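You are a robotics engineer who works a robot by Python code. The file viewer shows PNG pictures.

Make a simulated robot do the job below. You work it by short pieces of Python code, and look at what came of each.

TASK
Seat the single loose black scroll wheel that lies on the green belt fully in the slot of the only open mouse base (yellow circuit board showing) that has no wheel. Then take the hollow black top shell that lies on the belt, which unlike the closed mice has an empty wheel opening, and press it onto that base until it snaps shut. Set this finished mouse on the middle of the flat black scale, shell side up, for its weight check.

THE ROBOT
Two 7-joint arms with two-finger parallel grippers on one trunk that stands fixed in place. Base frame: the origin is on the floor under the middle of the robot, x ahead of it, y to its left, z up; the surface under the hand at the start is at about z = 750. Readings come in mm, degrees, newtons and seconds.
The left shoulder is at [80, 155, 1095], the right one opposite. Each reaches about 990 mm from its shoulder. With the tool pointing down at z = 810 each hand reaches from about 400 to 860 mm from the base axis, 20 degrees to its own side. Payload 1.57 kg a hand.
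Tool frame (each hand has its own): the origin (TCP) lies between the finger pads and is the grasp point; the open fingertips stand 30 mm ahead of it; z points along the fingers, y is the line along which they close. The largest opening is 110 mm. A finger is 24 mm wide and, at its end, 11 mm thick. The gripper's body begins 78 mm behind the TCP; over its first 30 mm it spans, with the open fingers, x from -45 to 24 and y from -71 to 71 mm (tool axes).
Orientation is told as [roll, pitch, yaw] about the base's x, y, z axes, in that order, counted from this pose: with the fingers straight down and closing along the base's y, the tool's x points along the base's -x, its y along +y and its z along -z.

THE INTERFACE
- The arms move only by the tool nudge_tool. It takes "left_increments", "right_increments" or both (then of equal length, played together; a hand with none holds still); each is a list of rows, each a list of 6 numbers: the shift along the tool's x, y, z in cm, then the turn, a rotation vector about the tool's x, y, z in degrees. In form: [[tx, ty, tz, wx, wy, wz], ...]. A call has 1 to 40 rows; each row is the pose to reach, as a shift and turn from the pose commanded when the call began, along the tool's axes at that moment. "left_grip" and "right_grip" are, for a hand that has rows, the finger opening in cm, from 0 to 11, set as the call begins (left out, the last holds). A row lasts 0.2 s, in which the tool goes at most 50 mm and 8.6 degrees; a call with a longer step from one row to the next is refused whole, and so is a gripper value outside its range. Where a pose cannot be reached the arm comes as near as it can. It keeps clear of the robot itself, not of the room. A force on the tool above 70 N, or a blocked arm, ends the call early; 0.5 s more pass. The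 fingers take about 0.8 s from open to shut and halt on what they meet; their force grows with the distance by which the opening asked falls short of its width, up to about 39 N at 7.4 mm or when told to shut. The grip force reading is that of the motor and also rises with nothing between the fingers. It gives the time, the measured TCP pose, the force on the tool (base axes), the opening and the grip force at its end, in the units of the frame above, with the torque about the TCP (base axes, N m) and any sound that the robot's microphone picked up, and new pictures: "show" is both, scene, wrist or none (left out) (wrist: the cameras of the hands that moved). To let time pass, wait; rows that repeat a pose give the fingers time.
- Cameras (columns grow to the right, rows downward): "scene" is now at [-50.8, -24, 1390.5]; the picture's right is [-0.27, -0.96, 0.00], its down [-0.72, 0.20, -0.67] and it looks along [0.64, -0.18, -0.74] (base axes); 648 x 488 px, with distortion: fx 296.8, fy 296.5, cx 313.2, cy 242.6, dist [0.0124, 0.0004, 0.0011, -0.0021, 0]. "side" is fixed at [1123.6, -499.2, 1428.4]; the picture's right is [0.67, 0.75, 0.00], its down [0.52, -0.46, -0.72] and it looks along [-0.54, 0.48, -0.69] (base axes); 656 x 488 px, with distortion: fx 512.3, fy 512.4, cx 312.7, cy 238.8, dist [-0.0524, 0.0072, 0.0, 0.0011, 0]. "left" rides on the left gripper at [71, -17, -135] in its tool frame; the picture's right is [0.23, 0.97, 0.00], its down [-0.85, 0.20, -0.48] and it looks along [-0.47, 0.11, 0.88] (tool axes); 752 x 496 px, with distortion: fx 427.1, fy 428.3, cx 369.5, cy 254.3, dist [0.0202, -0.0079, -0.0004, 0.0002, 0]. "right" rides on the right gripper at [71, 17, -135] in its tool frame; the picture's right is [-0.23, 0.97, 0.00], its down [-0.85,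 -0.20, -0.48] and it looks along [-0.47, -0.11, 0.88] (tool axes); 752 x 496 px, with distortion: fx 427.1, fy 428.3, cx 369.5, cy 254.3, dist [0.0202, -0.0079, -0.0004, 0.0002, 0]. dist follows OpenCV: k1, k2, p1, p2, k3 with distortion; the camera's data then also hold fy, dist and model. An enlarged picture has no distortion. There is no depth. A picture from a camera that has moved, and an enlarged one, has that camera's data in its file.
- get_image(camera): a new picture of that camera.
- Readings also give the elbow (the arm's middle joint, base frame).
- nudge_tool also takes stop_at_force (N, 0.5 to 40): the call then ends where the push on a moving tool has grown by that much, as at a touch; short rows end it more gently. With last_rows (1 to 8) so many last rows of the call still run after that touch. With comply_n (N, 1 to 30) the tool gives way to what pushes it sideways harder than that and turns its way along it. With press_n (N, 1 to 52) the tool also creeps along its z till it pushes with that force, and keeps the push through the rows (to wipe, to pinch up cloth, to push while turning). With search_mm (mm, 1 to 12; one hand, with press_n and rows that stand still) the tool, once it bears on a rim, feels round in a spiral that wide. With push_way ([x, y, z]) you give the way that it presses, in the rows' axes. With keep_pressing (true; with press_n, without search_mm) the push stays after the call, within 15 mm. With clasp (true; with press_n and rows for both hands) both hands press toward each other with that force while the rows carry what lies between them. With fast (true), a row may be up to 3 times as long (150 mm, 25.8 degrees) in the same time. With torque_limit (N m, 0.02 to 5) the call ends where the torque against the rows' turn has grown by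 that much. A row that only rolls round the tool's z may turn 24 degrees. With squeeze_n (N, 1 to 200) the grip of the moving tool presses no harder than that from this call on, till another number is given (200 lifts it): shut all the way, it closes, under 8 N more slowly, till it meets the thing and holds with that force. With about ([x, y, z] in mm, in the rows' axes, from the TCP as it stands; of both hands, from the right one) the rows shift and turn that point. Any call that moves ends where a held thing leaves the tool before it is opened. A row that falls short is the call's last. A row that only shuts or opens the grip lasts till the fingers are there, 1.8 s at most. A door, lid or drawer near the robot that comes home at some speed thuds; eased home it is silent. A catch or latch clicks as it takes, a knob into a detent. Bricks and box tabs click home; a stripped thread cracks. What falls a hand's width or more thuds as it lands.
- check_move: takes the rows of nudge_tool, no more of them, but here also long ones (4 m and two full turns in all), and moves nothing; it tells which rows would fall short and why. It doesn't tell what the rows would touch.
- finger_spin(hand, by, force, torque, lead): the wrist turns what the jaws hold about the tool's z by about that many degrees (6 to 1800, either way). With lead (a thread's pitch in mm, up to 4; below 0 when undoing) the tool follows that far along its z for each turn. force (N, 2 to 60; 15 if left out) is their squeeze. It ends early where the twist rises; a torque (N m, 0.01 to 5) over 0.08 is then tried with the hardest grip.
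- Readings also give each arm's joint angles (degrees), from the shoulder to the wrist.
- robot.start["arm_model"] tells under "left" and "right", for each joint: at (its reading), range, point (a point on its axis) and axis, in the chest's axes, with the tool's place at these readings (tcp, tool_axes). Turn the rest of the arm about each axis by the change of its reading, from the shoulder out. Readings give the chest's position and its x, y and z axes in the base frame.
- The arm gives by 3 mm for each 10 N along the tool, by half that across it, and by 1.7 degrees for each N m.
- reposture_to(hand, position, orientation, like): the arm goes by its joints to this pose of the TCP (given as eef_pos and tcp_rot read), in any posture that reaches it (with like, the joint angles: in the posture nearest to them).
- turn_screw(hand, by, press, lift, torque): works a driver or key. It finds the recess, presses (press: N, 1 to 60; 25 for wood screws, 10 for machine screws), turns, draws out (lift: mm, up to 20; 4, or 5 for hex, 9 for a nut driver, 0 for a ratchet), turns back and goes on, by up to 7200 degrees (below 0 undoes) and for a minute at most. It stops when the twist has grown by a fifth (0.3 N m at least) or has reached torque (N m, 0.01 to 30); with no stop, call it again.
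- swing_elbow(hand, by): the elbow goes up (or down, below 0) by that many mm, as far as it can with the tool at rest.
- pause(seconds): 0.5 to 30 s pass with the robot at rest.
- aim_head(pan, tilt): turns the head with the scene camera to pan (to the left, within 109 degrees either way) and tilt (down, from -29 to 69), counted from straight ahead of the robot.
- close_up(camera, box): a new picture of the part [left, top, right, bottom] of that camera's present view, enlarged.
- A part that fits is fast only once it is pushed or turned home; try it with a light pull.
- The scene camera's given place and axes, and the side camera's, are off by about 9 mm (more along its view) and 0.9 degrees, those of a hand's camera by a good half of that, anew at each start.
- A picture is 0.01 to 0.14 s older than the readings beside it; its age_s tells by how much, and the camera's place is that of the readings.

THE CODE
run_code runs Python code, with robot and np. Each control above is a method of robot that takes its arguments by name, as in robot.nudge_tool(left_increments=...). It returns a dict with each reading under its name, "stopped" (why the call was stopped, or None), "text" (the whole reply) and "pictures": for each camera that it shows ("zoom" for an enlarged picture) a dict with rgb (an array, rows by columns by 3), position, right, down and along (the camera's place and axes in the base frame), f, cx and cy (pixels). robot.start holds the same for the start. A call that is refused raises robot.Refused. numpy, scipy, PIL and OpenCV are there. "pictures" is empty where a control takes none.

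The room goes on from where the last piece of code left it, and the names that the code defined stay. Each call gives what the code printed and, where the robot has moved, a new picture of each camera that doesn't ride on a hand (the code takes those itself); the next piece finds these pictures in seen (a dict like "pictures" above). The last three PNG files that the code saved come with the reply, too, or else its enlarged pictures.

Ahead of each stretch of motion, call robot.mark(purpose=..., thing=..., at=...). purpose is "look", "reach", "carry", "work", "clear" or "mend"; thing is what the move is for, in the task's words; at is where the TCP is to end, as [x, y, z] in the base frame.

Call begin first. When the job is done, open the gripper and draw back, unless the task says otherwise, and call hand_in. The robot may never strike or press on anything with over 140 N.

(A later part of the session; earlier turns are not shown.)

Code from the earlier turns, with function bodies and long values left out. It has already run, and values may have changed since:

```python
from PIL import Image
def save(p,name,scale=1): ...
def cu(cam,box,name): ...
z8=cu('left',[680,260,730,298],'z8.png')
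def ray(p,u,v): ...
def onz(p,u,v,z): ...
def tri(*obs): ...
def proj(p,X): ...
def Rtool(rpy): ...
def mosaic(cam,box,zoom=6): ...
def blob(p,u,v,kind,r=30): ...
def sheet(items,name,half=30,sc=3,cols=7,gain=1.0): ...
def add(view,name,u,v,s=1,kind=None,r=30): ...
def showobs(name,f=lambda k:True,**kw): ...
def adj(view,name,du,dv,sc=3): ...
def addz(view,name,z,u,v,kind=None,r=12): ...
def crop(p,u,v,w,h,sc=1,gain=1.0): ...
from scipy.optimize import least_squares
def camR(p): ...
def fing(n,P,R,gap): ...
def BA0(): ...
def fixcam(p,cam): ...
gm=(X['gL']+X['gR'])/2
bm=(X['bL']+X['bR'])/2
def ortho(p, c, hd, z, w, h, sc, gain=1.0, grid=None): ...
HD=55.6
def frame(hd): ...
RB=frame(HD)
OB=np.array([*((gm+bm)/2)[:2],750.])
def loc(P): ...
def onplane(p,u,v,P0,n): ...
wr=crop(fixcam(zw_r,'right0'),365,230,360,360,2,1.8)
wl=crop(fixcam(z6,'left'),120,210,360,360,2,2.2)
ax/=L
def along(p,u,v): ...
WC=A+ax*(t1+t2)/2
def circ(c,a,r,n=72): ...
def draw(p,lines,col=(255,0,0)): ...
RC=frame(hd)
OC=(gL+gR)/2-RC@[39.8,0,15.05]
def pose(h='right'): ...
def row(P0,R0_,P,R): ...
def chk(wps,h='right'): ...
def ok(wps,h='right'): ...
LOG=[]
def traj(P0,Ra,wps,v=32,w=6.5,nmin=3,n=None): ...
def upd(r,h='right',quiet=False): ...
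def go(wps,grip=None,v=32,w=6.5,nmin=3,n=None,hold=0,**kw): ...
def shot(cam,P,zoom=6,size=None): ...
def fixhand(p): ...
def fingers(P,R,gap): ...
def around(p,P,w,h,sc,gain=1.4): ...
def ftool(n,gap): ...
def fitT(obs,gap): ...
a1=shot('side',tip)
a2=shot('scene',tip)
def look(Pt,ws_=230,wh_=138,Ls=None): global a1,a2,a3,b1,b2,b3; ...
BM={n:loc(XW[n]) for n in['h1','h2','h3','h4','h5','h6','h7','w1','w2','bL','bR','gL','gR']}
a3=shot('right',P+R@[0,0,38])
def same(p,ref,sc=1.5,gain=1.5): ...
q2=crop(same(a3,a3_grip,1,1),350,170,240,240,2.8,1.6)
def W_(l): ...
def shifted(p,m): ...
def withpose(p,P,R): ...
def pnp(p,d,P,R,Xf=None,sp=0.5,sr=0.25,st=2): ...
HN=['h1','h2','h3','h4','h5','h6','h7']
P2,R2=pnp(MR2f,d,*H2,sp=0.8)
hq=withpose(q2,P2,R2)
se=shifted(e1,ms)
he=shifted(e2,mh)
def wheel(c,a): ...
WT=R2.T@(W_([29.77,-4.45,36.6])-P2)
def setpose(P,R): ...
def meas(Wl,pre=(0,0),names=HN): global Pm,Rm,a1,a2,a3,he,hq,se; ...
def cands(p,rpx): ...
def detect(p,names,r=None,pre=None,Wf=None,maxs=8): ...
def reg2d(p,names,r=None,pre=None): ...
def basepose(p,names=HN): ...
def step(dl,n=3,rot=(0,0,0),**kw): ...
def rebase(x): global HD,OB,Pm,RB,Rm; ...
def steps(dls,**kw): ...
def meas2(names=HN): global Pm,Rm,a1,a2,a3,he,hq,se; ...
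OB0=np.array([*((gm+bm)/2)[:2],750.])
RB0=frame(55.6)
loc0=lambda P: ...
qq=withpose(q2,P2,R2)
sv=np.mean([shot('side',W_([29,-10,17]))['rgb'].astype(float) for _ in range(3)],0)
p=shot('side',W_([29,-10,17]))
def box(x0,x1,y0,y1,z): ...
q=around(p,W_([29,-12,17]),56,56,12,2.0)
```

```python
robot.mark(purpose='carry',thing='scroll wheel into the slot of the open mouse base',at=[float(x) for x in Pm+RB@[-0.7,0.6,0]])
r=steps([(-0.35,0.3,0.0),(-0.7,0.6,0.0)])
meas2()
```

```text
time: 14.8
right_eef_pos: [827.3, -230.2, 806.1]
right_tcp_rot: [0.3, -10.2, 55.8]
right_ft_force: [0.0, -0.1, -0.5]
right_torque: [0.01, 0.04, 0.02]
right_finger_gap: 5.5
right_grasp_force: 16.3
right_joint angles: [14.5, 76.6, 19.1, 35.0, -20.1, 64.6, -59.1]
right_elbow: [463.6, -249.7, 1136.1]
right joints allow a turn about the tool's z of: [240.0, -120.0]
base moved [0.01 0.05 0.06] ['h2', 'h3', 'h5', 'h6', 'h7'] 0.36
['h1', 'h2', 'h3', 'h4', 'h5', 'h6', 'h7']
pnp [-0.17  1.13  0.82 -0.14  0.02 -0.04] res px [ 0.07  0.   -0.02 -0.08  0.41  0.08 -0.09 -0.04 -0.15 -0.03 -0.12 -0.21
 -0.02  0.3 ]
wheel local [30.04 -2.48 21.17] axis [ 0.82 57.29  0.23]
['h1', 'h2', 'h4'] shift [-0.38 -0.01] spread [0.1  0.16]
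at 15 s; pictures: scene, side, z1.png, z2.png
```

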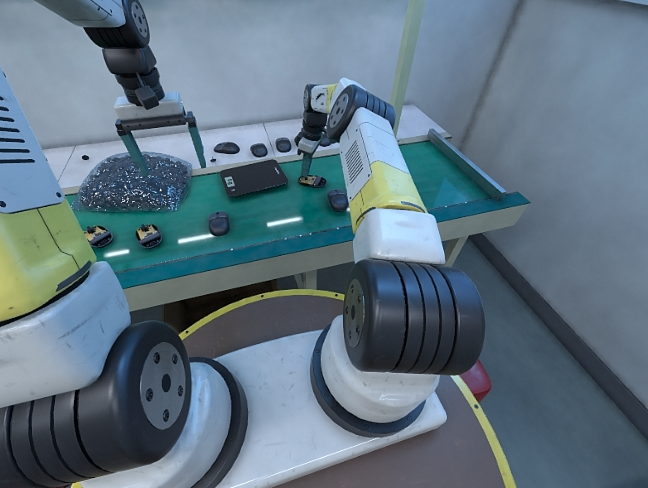

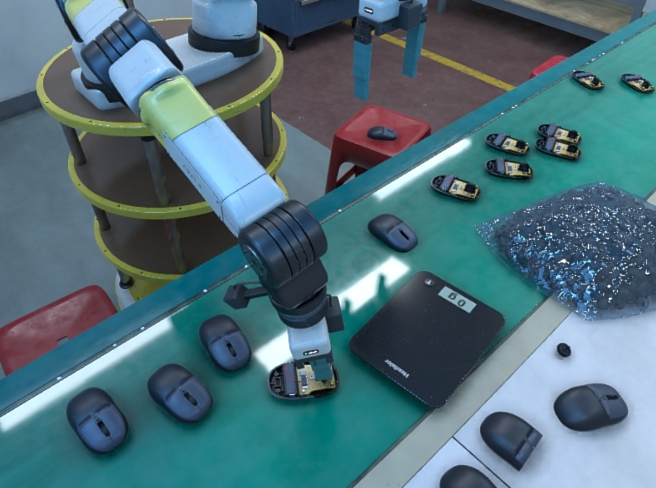

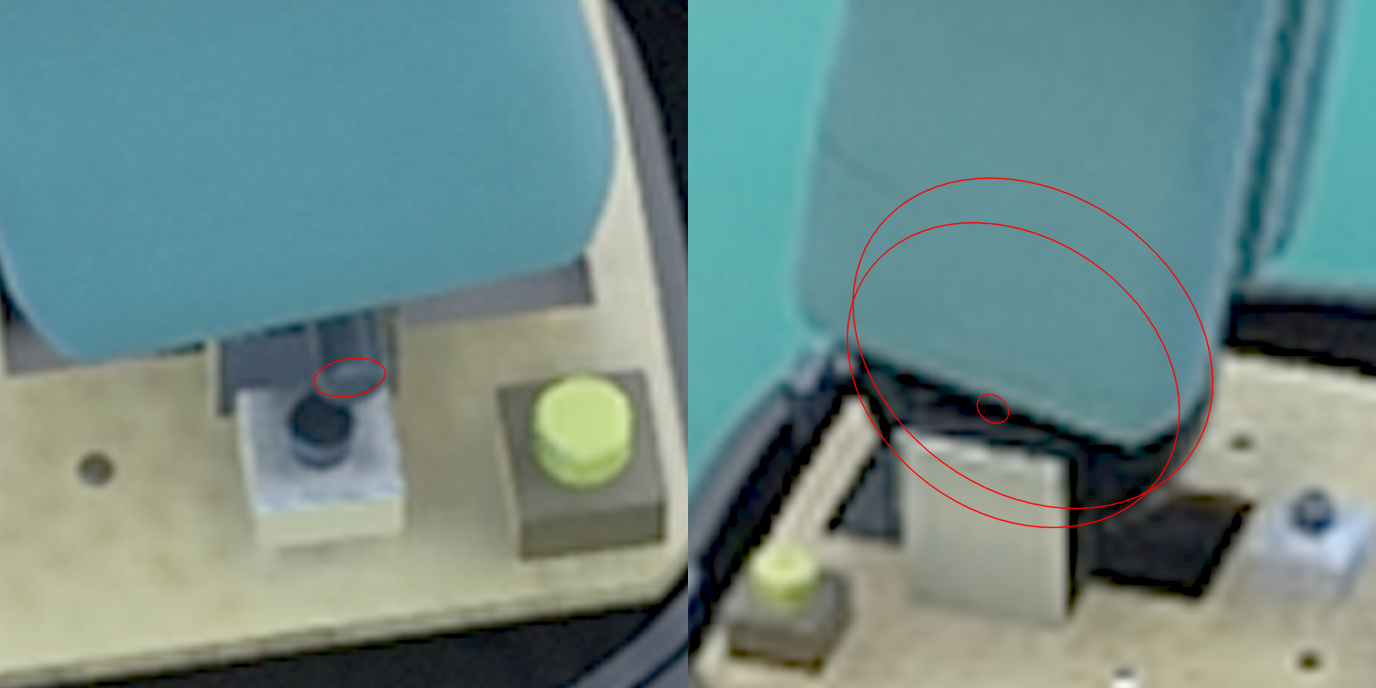

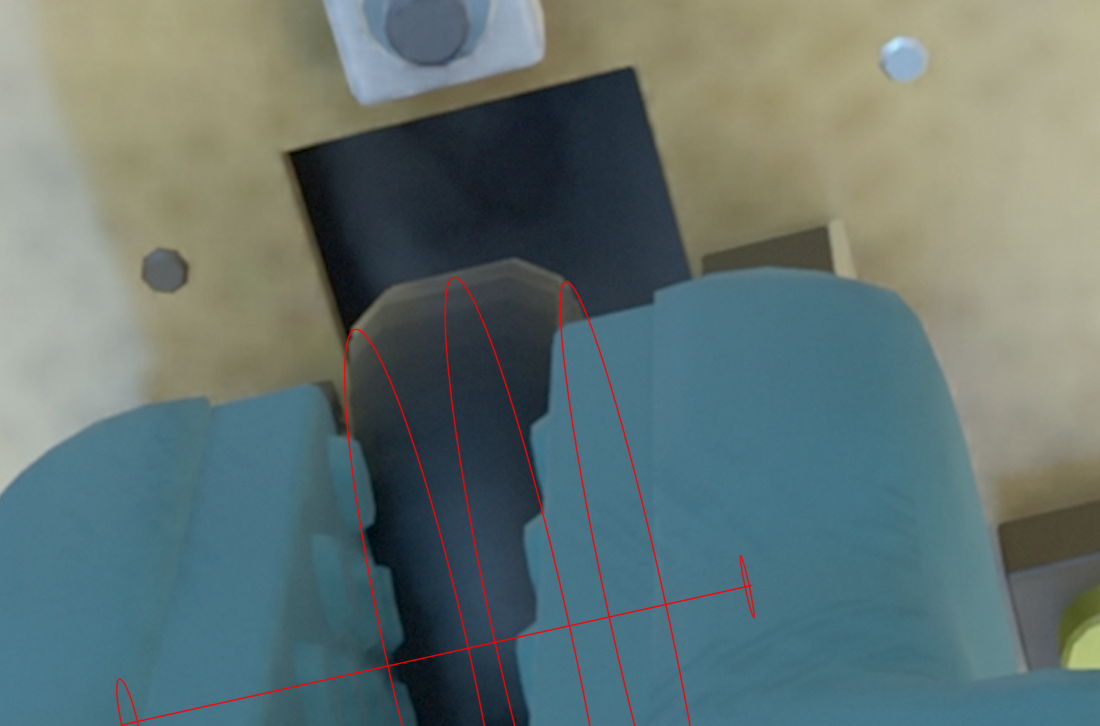

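```python
robot.mark(purpose='carry',thing='scroll wheel into the slot of the open mouse base',at=[float(x) for x in Pm+RB@[-0.7,-0.1,-4.3]])
r=steps([(-0.35,0,-0.1),(-0.7,-0.1,-0.4),(-0.75,-0.1,-1.0),(-0.75,-0.1,-1.8),(-0.75,-0.1,-2.6),(-0.75,-0.1,-3.4),(-0.75,-0.1,-4.0),(-0.75,-0.1,-4.3)],stop_at_force=4)
meas2()
```

```text
time: 16.5
right_eef_pos: [826.7, -231.6, 806.9]
right_tcp_rot: [0.4, -10.1, 55.8]
right_ft_force: [-0.5, -0.2, 1.0]
right_torque: [0.01, -0.02, 0.01]
right_finger_gap: 5.5
right_grasp_force: 15.9
right_joint angles: [14.6, 76.8, 19.1, 34.5, -20.0, 65.0, -59.4]
right_elbow: [460.1, -250.3, 1136.3]
right joints allow a turn about the tool's z of: [240.0, -120.0]
stopped in row 6 (right hand): the force on the tool changed by as much as was asked; the commanded pose now lies on the row's line, as far along as the tool got
base moved [0.01 0.06 0.08] ['h2', 'h3', 'h5', 'h6', 'h7'] 0.39
['h1', 'h2', 'h3', 'h4', 'h5', 'h6', 'h7']
pnp [ 0.51  0.2   0.08 -0.14  0.02 -0.02] res px [-0.03 -0.06  0.09  0.04  0.28  0.09  0.01 -0.1  -0.54 -0.13 -0.11 -0.1
  0.11  0.3 ]
wheel local [28.05 -3.85 21.22] axis [ 0.87 57.29  0.33]
['h1', 'h2', 'h4'] shift [-0.27 -0.03] spread [0.07 0.14]
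at 16 s; pictures: scene, side, z1.png, z2.png
```

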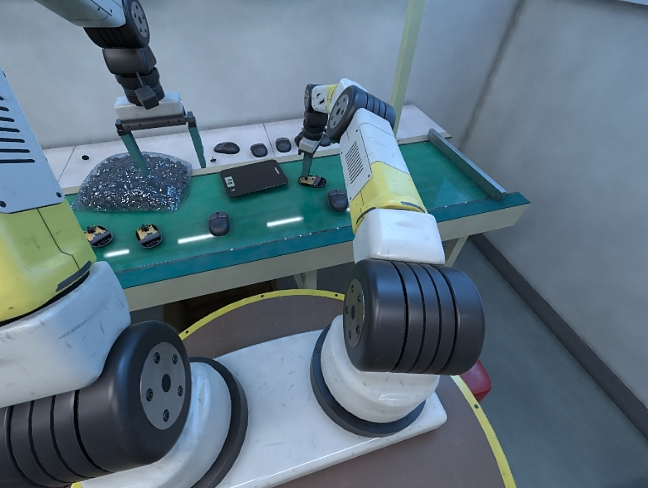

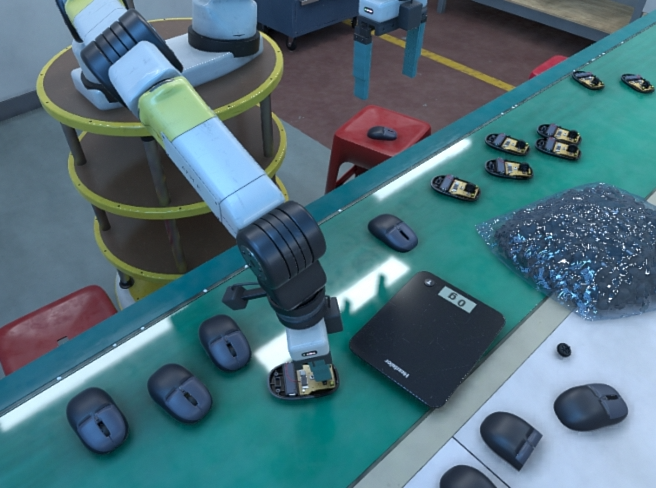

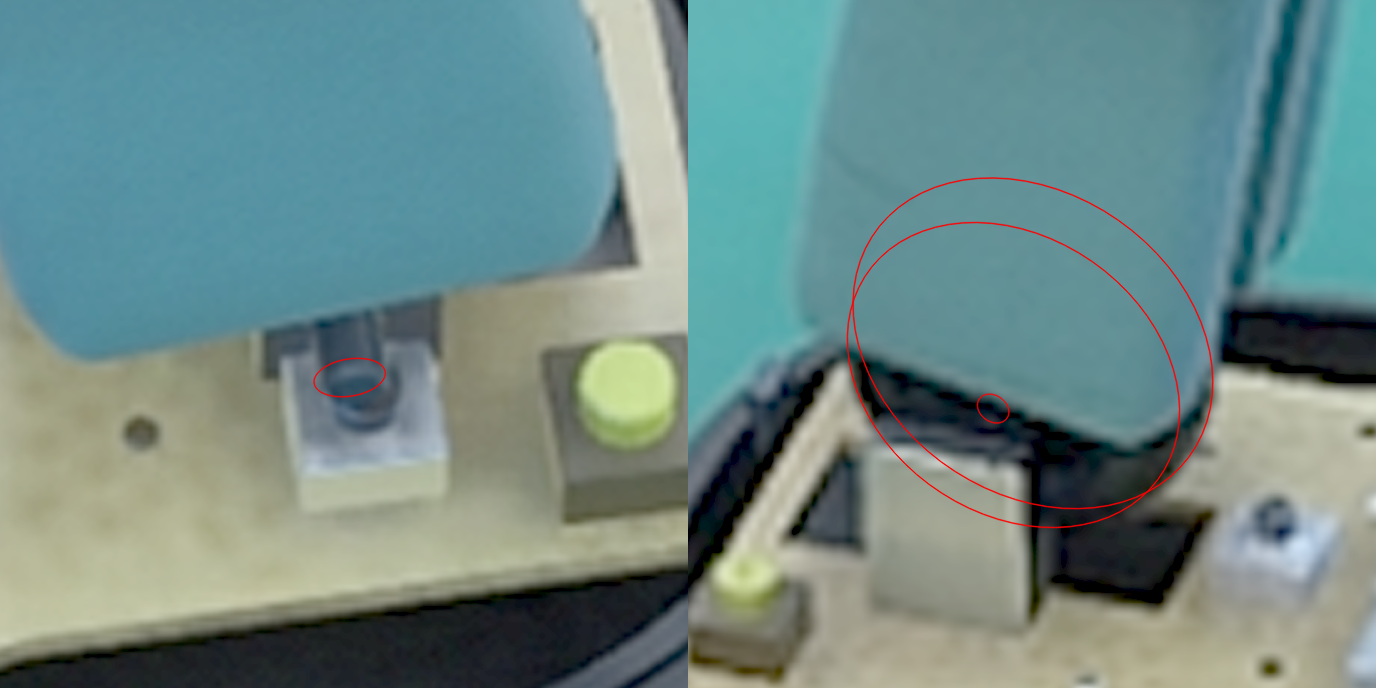

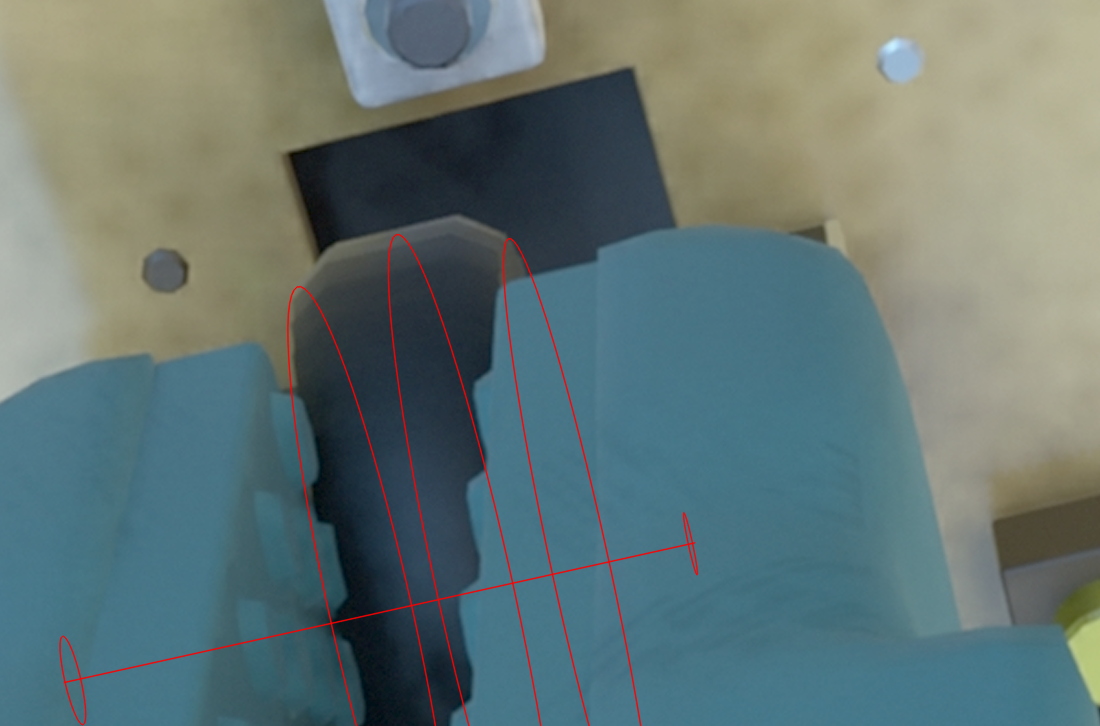

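```python
def steps(dls,**kw):
    rows=[]
    for d in dls:
        yaw=d[3] if len(d)>3 else 0
        Rn=frame(yaw)@Rm;c=Pm+Rm@WT+RB@np.array(d[:3],float)
        rows.append([float(x) for x in row(Pm,Rm,c-Rn@WT,Rn)])
    return upd(robot.nudge_tool(right_increments=rows,**kw))
robot.mark(purpose='work',thing='seat the scroll wheel in the slot of the mouse base',at=[float(x) for x in Pm+RB@[2.2,1.8,-4.3]])
r=steps([(0.1,0.8,0.1,.3),(0.3,1.4,-0.1,.6),(0.6,1.5,-0.5,.8),(0.9,1.55,-0.8,1.0),(1.2,1.6,-1.0,1.1),(1.5,1.65,-1.2,1.2),(1.8,1.7,-1.4,1.2),(2.1,1.75,-1.6,1.2),(2.2,1.8,-2.2,1.2),(2.2,1.8,-3.0,1.2),(2.2,1.8,-3.7,1.2),(2.2,1.8,-4.3,1.2)],stop_at_force=7)
meas2()
```

```text
time: 19.2
right_eef_pos: [825.3, -228.5, 803.6]
right_tcp_rot: [0.3, -10.1, 56.8]
right_ft_force: [-1.4, -2.2, 4.8]
right_torque: [-0.06, 0.03, -0.03]
right_finger_gap: 5.5
right_grasp_force: 16.0
right_joint angles: [14.5, 76.7, 19.1, 35.4, -20.2, 64.3, -60.0]
right_elbow: [463.6, -248.0, 1135.0]
right joints allow a turn about the tool's z of: [240.0, -120.0]
base moved [0.62 1.11 1.57] ['h3', 'h5', 'h6', 'h7'] 0.36
['h1', 'h2', 'h3', 'h4', 'h5', 'h6', 'h7']
pnp [ 0.23  0.8  -0.14 -0.13 -0.08  0.13] res px [-0.01 -0.09 -0.01 -0.02  0.32  0.03 -0.01 -0.09 -0.31  0.02 -0.13 -0.1
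  0.14  0.27]
wheel local [29.59 -2.33 17.7 ] axis [ 1.31 57.28  0.16]
['h1', 'h2', 'h4'] shift [-0.57 -0.23] spread [0.23 0.19]
at 19 s; pictures: scene, side, z1.png, z2.png
```

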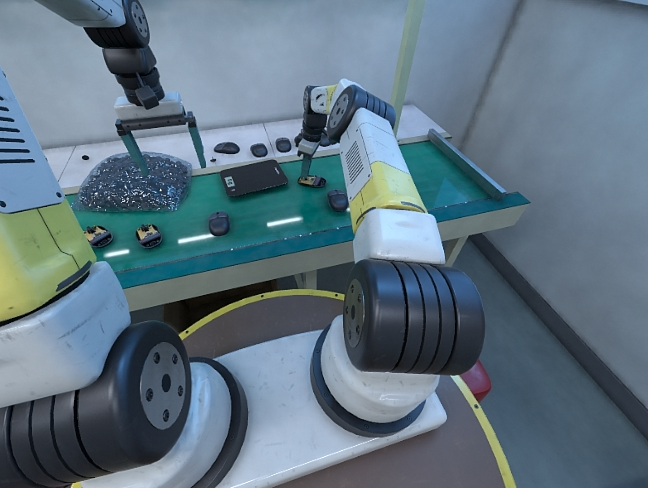

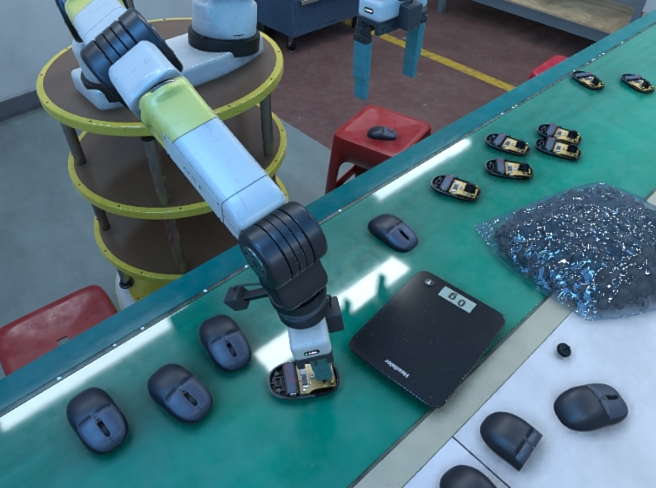

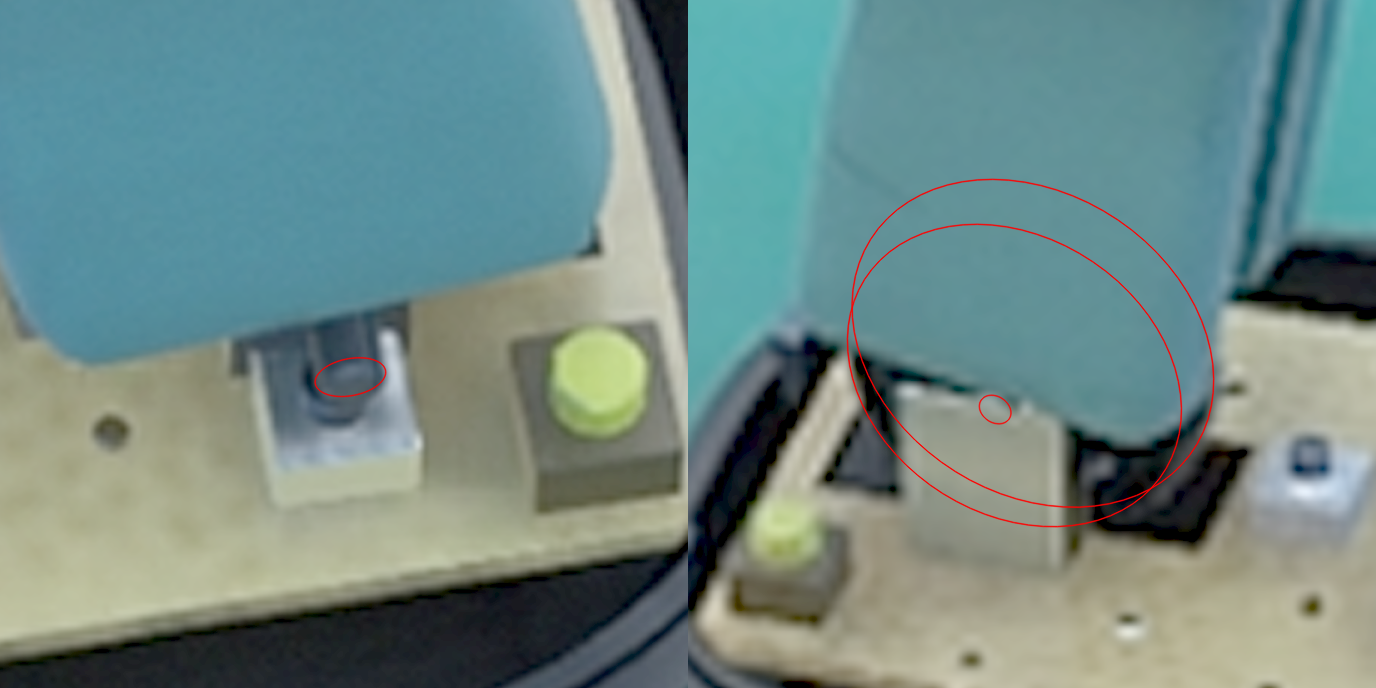

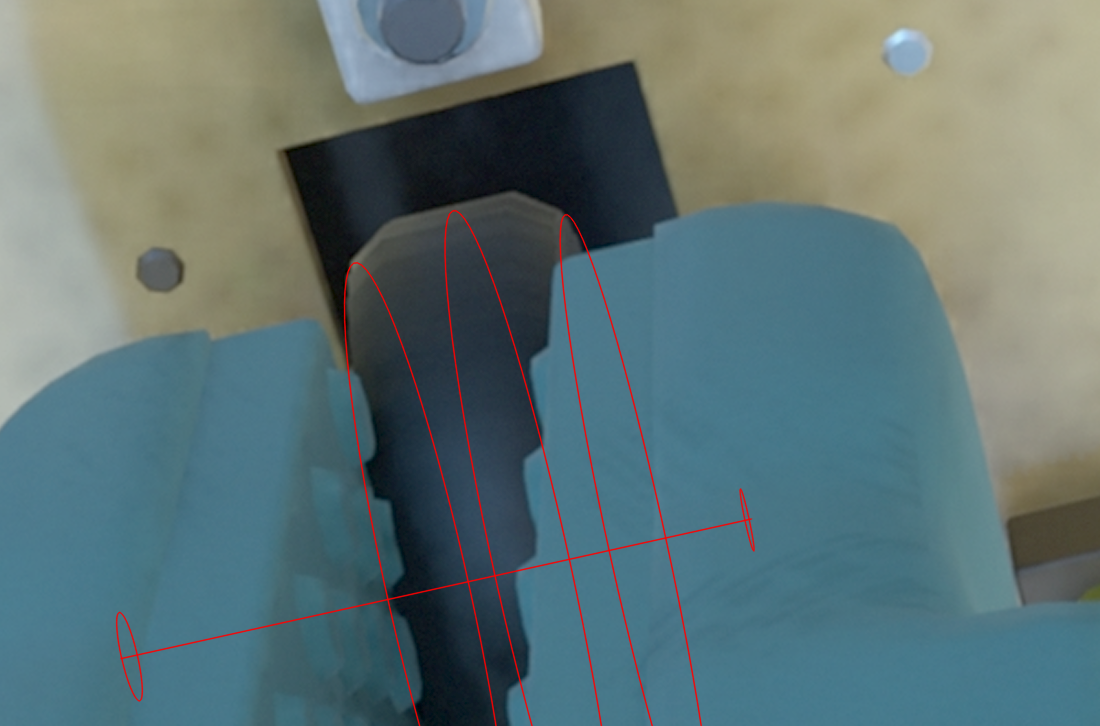

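```python
robot.mark(purpose='work',thing='seat the scroll wheel in the slot of the mouse base',at=[float(x) for x in Pm+RB@[-0.5,3.0,0.3]])
r=steps([(-0.3,0,0.15,.7),(-0.5,0.4,0.3,1.3),(-0.5,1.0,0.3,1.4),(-0.5,1.7,0.3,1.4),(-0.5,2.4,0.3,1.4),(-0.5,3.0,0.3,1.4)],stop_at_force=8)
meas2()
```

```text
time: 20.7
right_eef_pos: [821.5, -227.3, 803.2]
right_tcp_rot: [0.2, -10.1, 58.1]
right_ft_force: [0.9, -0.1, 4.2]
right_torque: [-0.03, -0.07, -0.05]
right_finger_gap: 5.5
right_grasp_force: 16.1
right_joint angles: [14.8, 76.1, 19.3, 36.9, -20.3, 63.7, -61.0]
right_elbow: [459.0, -252.3, 1139.1]
right joints allow a turn about the tool's z of: [250.0, -120.0]
base moved [0.01 1.48 0.3 ] ['h2', 'h3', 'h5', 'h6', 'h7'] 0.47
['h1', 'h2', 'h3', 'h4', 'h5', 'h6', 'h7']
pnp [ 1.8   0.47  0.27 -0.05 -0.09  0.08] res px [-0.06 -0.11  0.02  0.    0.22 -0.01  0.04 -0.03 -0.49  0.13 -0.08 -0.28
  0.2   0.32]
wheel local [29.17 -1.52 17.72] axis [ 0.37 57.29  0.09]
['h1', 'h2', 'h4'] shift [-0.49 -0.3 ] spread [0.16 0.16]
at 21 s; pictures: scene, side, z1.png, z2.png
```

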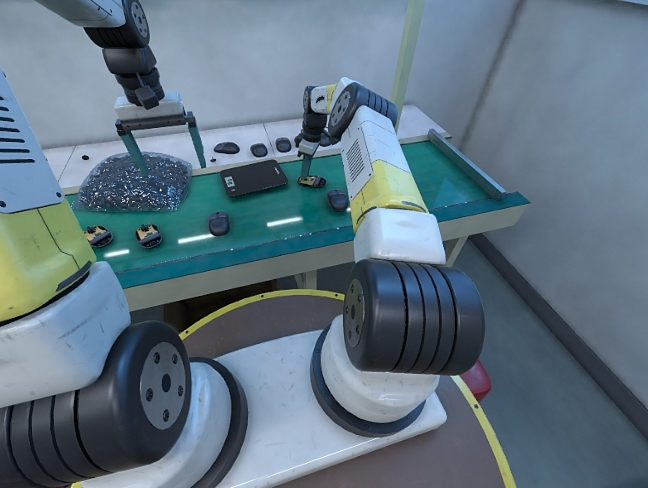

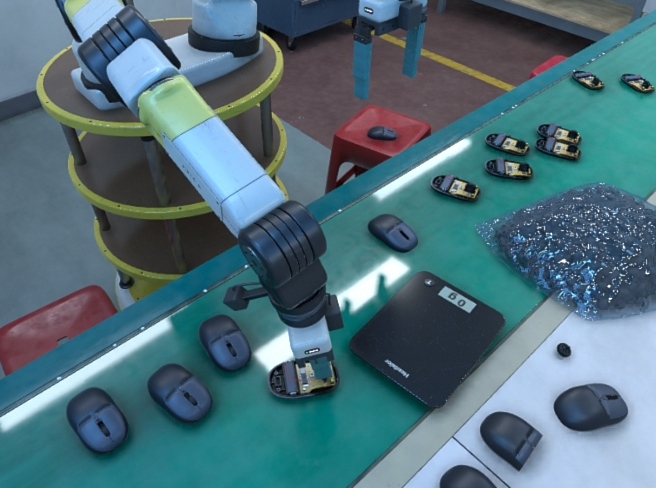

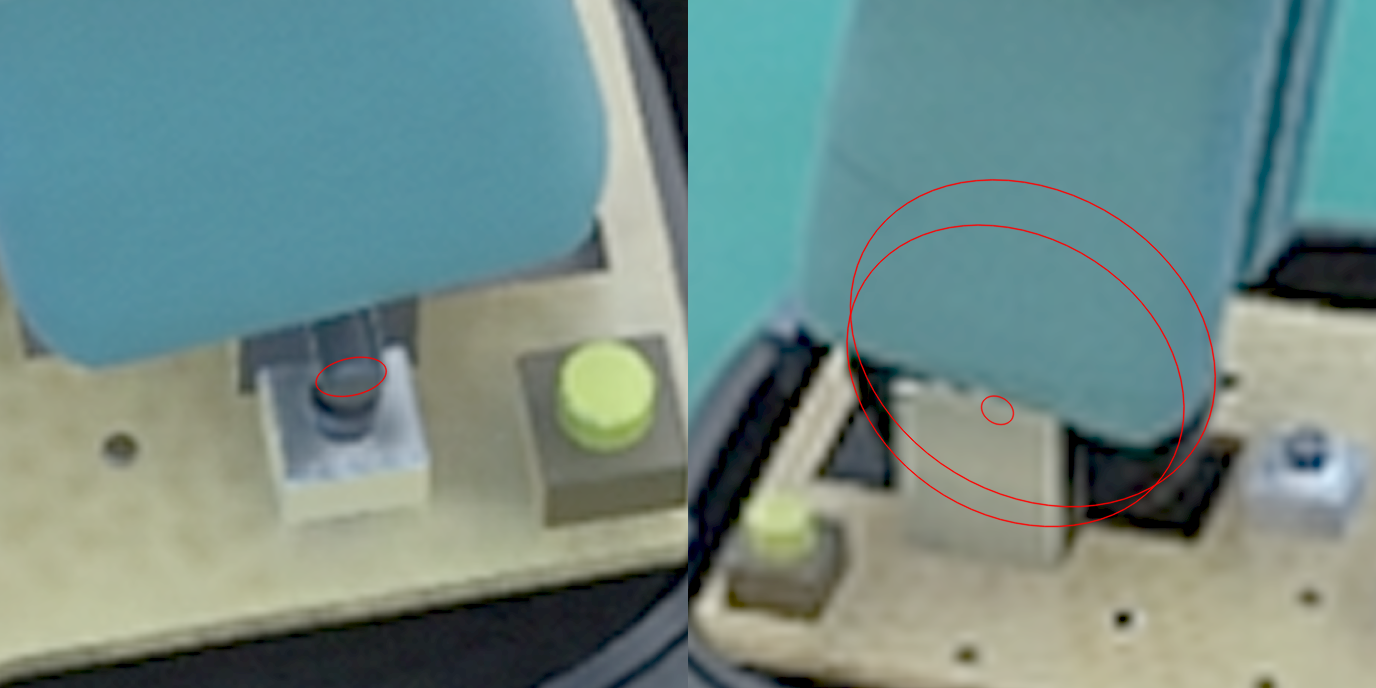

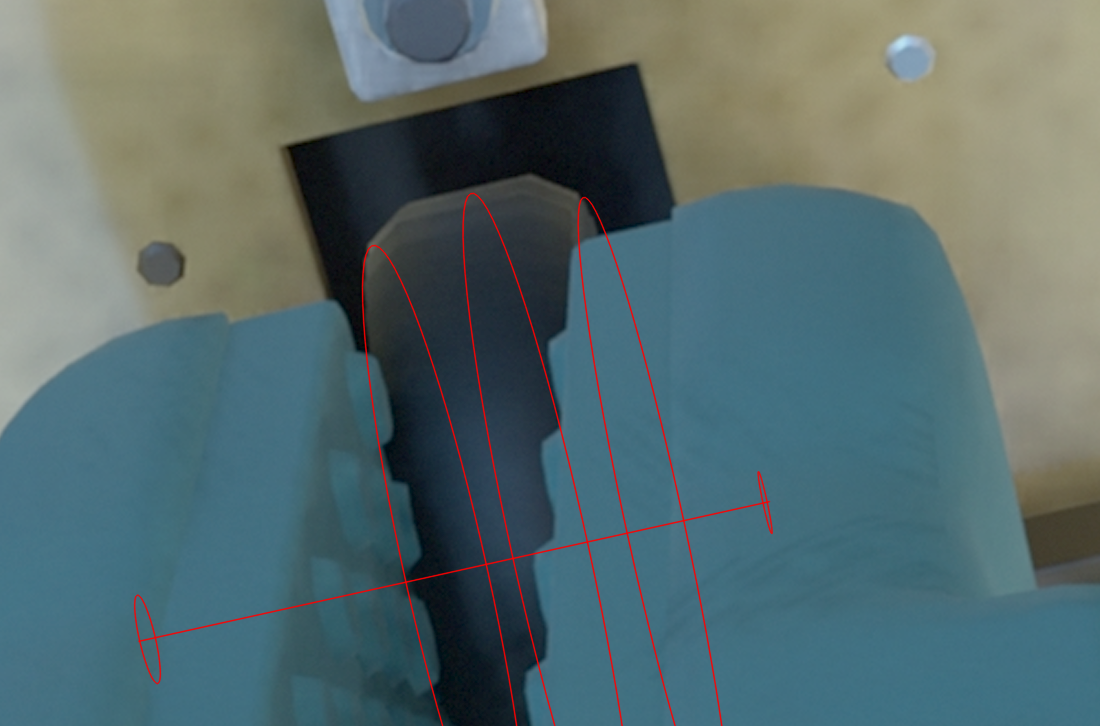

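```python
robot.mark(purpose='work',thing='seat the scroll wheel in the slot of the mouse base',at=[float(x) for x in Pm+RB@[0,2.4,0.2]])
r=steps([(0,0,0.5,.1),(0,0.3,0.9,.3),(0,1.0,1.0,.4),(0,1.7,1.0,.5),(0,2.4,1.0,.6)])
meas2()
```

```text
time: 21.9
right_eef_pos: [820.6, -226.7, 803.2]
right_tcp_rot: [0.2, -10.2, 58.5]
right_ft_force: [0.7, 0.4, 1.2]
right_torque: [0.03, -0.05, -0.02]
right_finger_gap: 5.5
right_grasp_force: 16.0
right_joint angles: [15.0, 75.3, 19.3, 38.6, -20.3, 62.9, -61.1]
right_elbow: [460.6, -250.4, 1145.9]
right joints allow a turn about the tool's z of: [250.0, -120.0]
base moved [-0.03  1.99  1.51] ['h3', 'h5', 'h6', 'h7'] 0.32
['h1', 'h2', 'h3', 'h4', 'h5', 'h6', 'h7']
pnp [ 0.11  1.12  0.46 -0.15 -0.05  0.31] res px [ 0.04 -0.09 -0.09 -0.03  0.26  0.05  0.01 -0.03 -0.38 -0.06  0.13 -0.13
 -0.04  0.39]
wheel local [28.89 -1.35 17.91] axis [ 1.25 57.28  0.08]
['h1', 'h2', 'h4'] shift [-0.25 -0.24] spread [0.29 0.16]
at 22 s; pictures: scene, side, z1.png, z2.png
```

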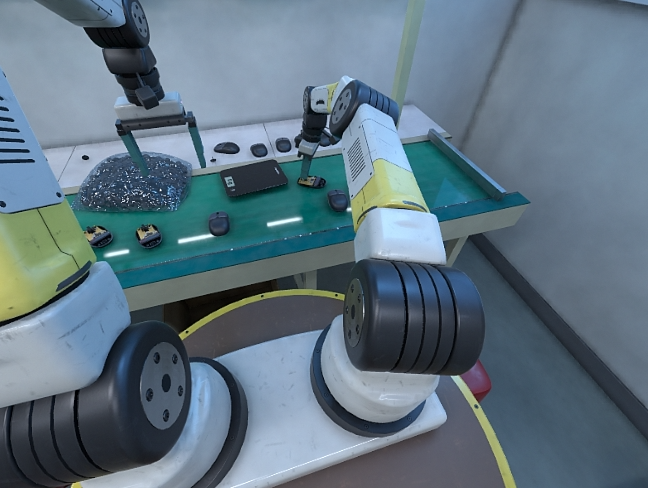

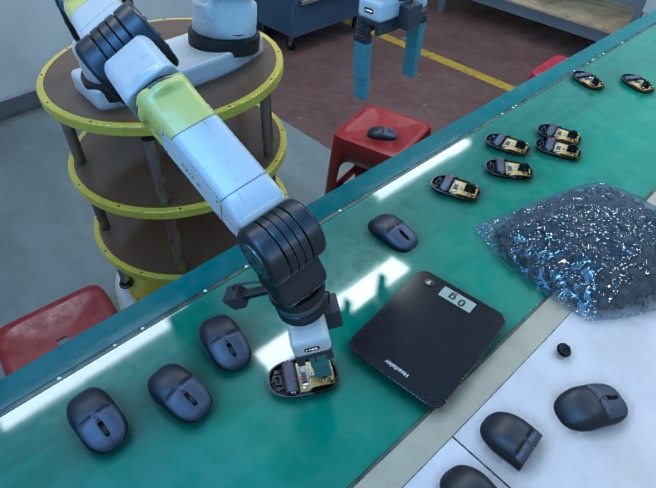

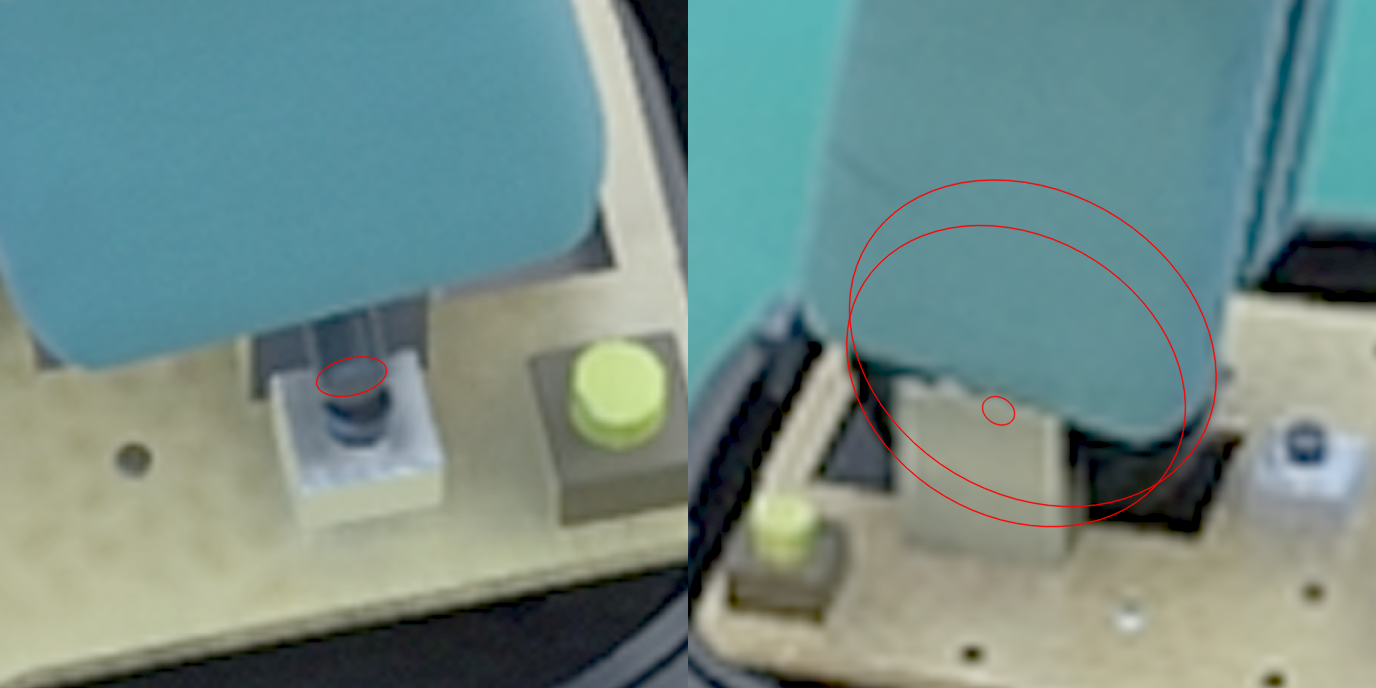

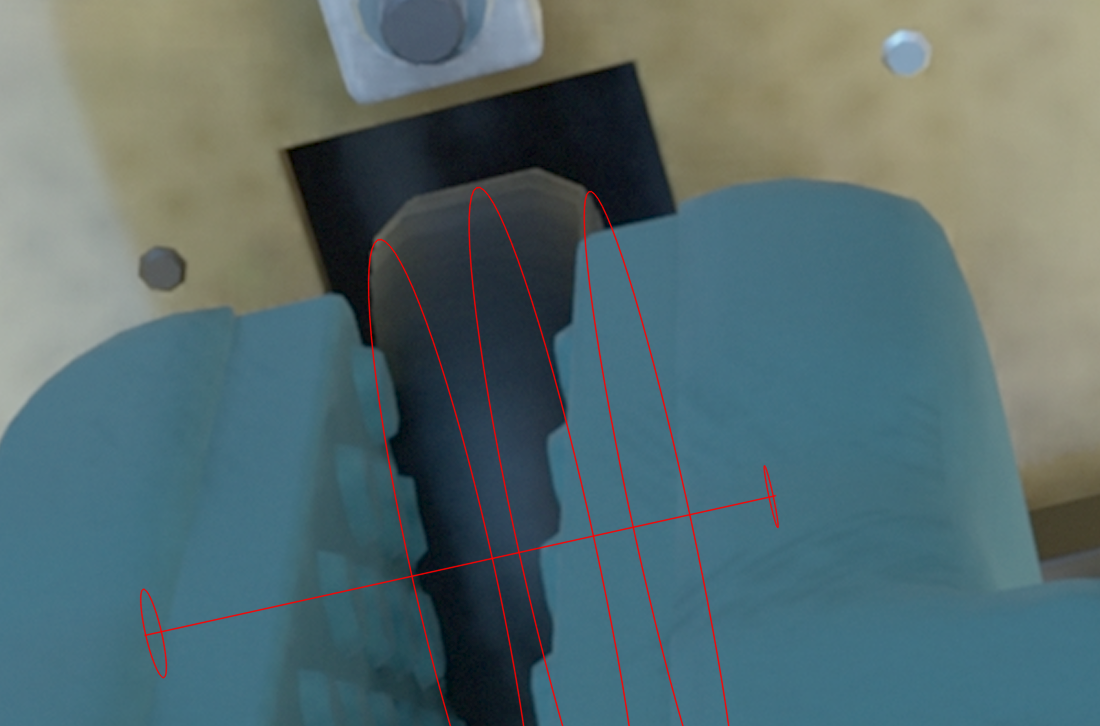

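```python
qL=crop(fixcam(z8,'left'),250,280,224,224,3,1.8)
tipC=OC+RC@[29.2,-13.8,16.9]
qS=around(shot('side',tipC),tipC,67.2,67.2,10,1.8)
Ls=wheel(OC+RC@[29.2,0,16.9],RC[:,1])
Image.fromarray(np.hstack([draw(qL,Ls[:1]+Ls[3:4])['rgb'],draw(qS,Ls[:4])['rgb']])).save('z1.png')
def avg(cam,P,n=4):
    ps=[shot(cam,P) for _ in range(n)];p=ps[0];p['rgb']=np.mean([q['rgb'].astype(float) for q in ps],0).round().astype(np.uint8);return p
c=Pm+Rm@WT
h=avg('scene',c,2);h=shifted(h,reg2d(h,['h1','h2','h4']));h=around(h,c,67.2,67.2,10,2.2)
Image.fromarray(np.hstack([h['rgb'],draw(h,fingers(Pm,Rm,5.9)+[box(24.3,34.1,5,9.5,21.8)]+wheel(c,Rm[:,1])[1:3])['rgb']])).save('z2.png')
l=shot('left',c);save(crop(l,376,248,752,496,1.2,1.6),'z3.png')
```

```text
['h1', 'h2', 'h4'] shift [-0.25 -0.24] spread [0.29 0.16]
at 22 s; pictures: z1.png, z2.png, z3.png
```

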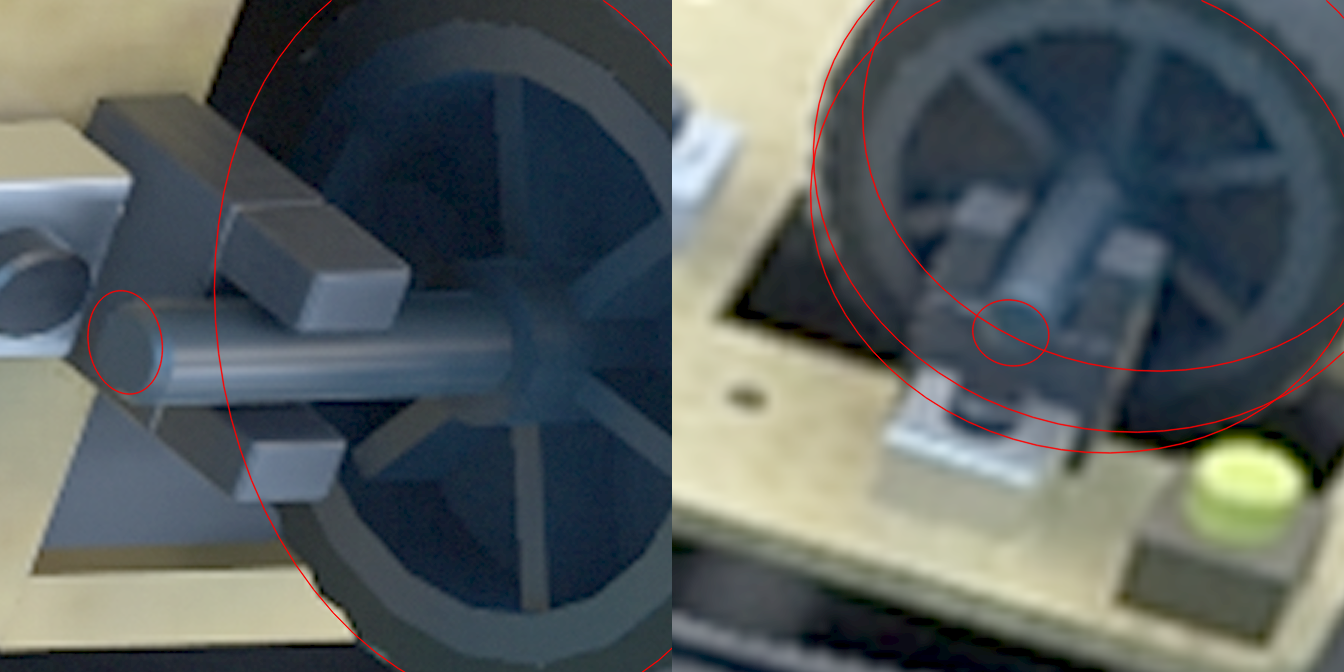

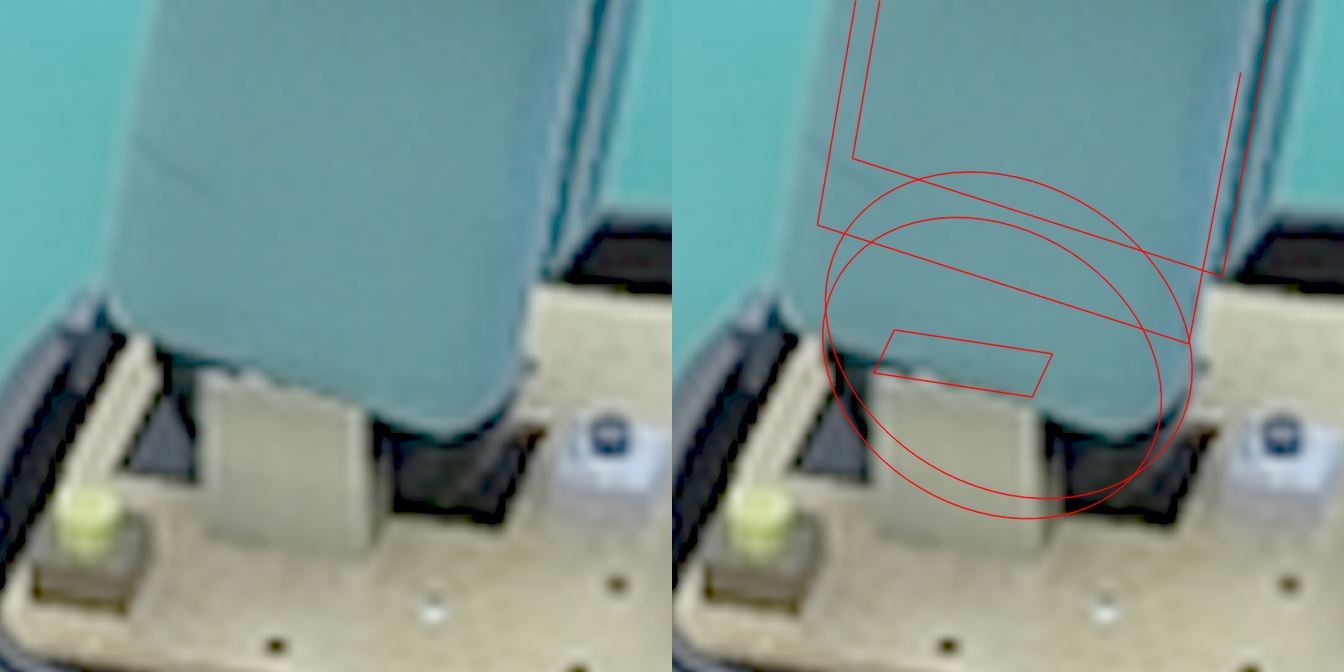

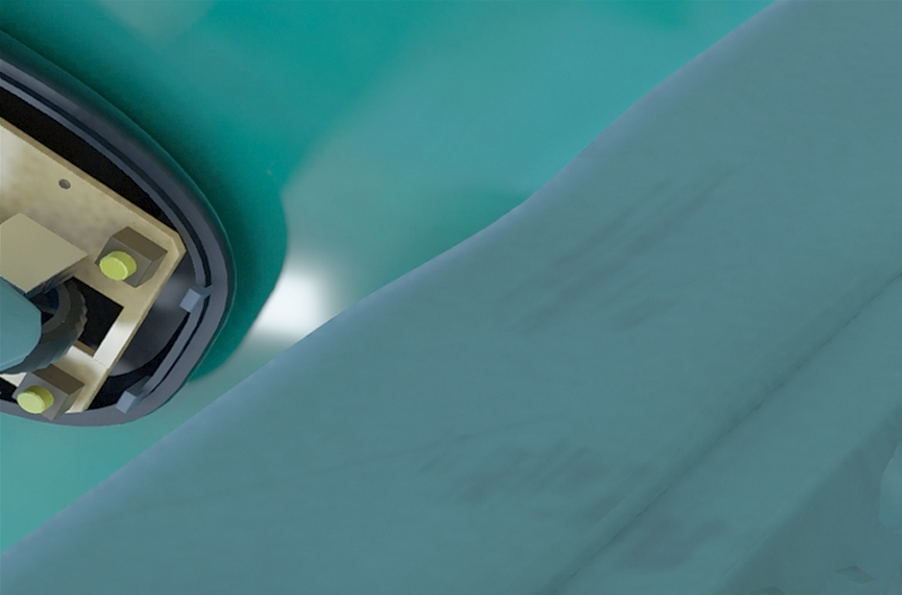

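```python
lq=crop(l,85,255,224,224,3,1.9)
pts=[circ(W_(BM[n]),np.array([0,0,1.]),r_) for n,r_ in(('gL',1.9),('gR',1.9),('h4',.8))]
wl_=lambda c,a:[circ(c+3.45*a,a,10.6),circ(c+3.45*a,a,8.9),circ(c-2.3*a,a,11.5),circ(c+2.3*a,a,11.5)]
Image.fromarray(np.hstack([lq['rgb'],draw(lq,pts+wl_(c,Rm[:,1])+[box(24.3,34.1,5,9.5,21.8),box(17.2,41.7,-7.3,4.45,9.83)]+fingers(Pm,Rm,5.9))['rgb']])).save('z1.png')
Image.fromarray(np.hstack([draw(wl,wl_(WC,ax))['rgb'],draw(wr,wl_(WC,-ax))['rgb']])).save('z2.png')
```

```text
at 22 s; pictures: z1.png, z2.png
```

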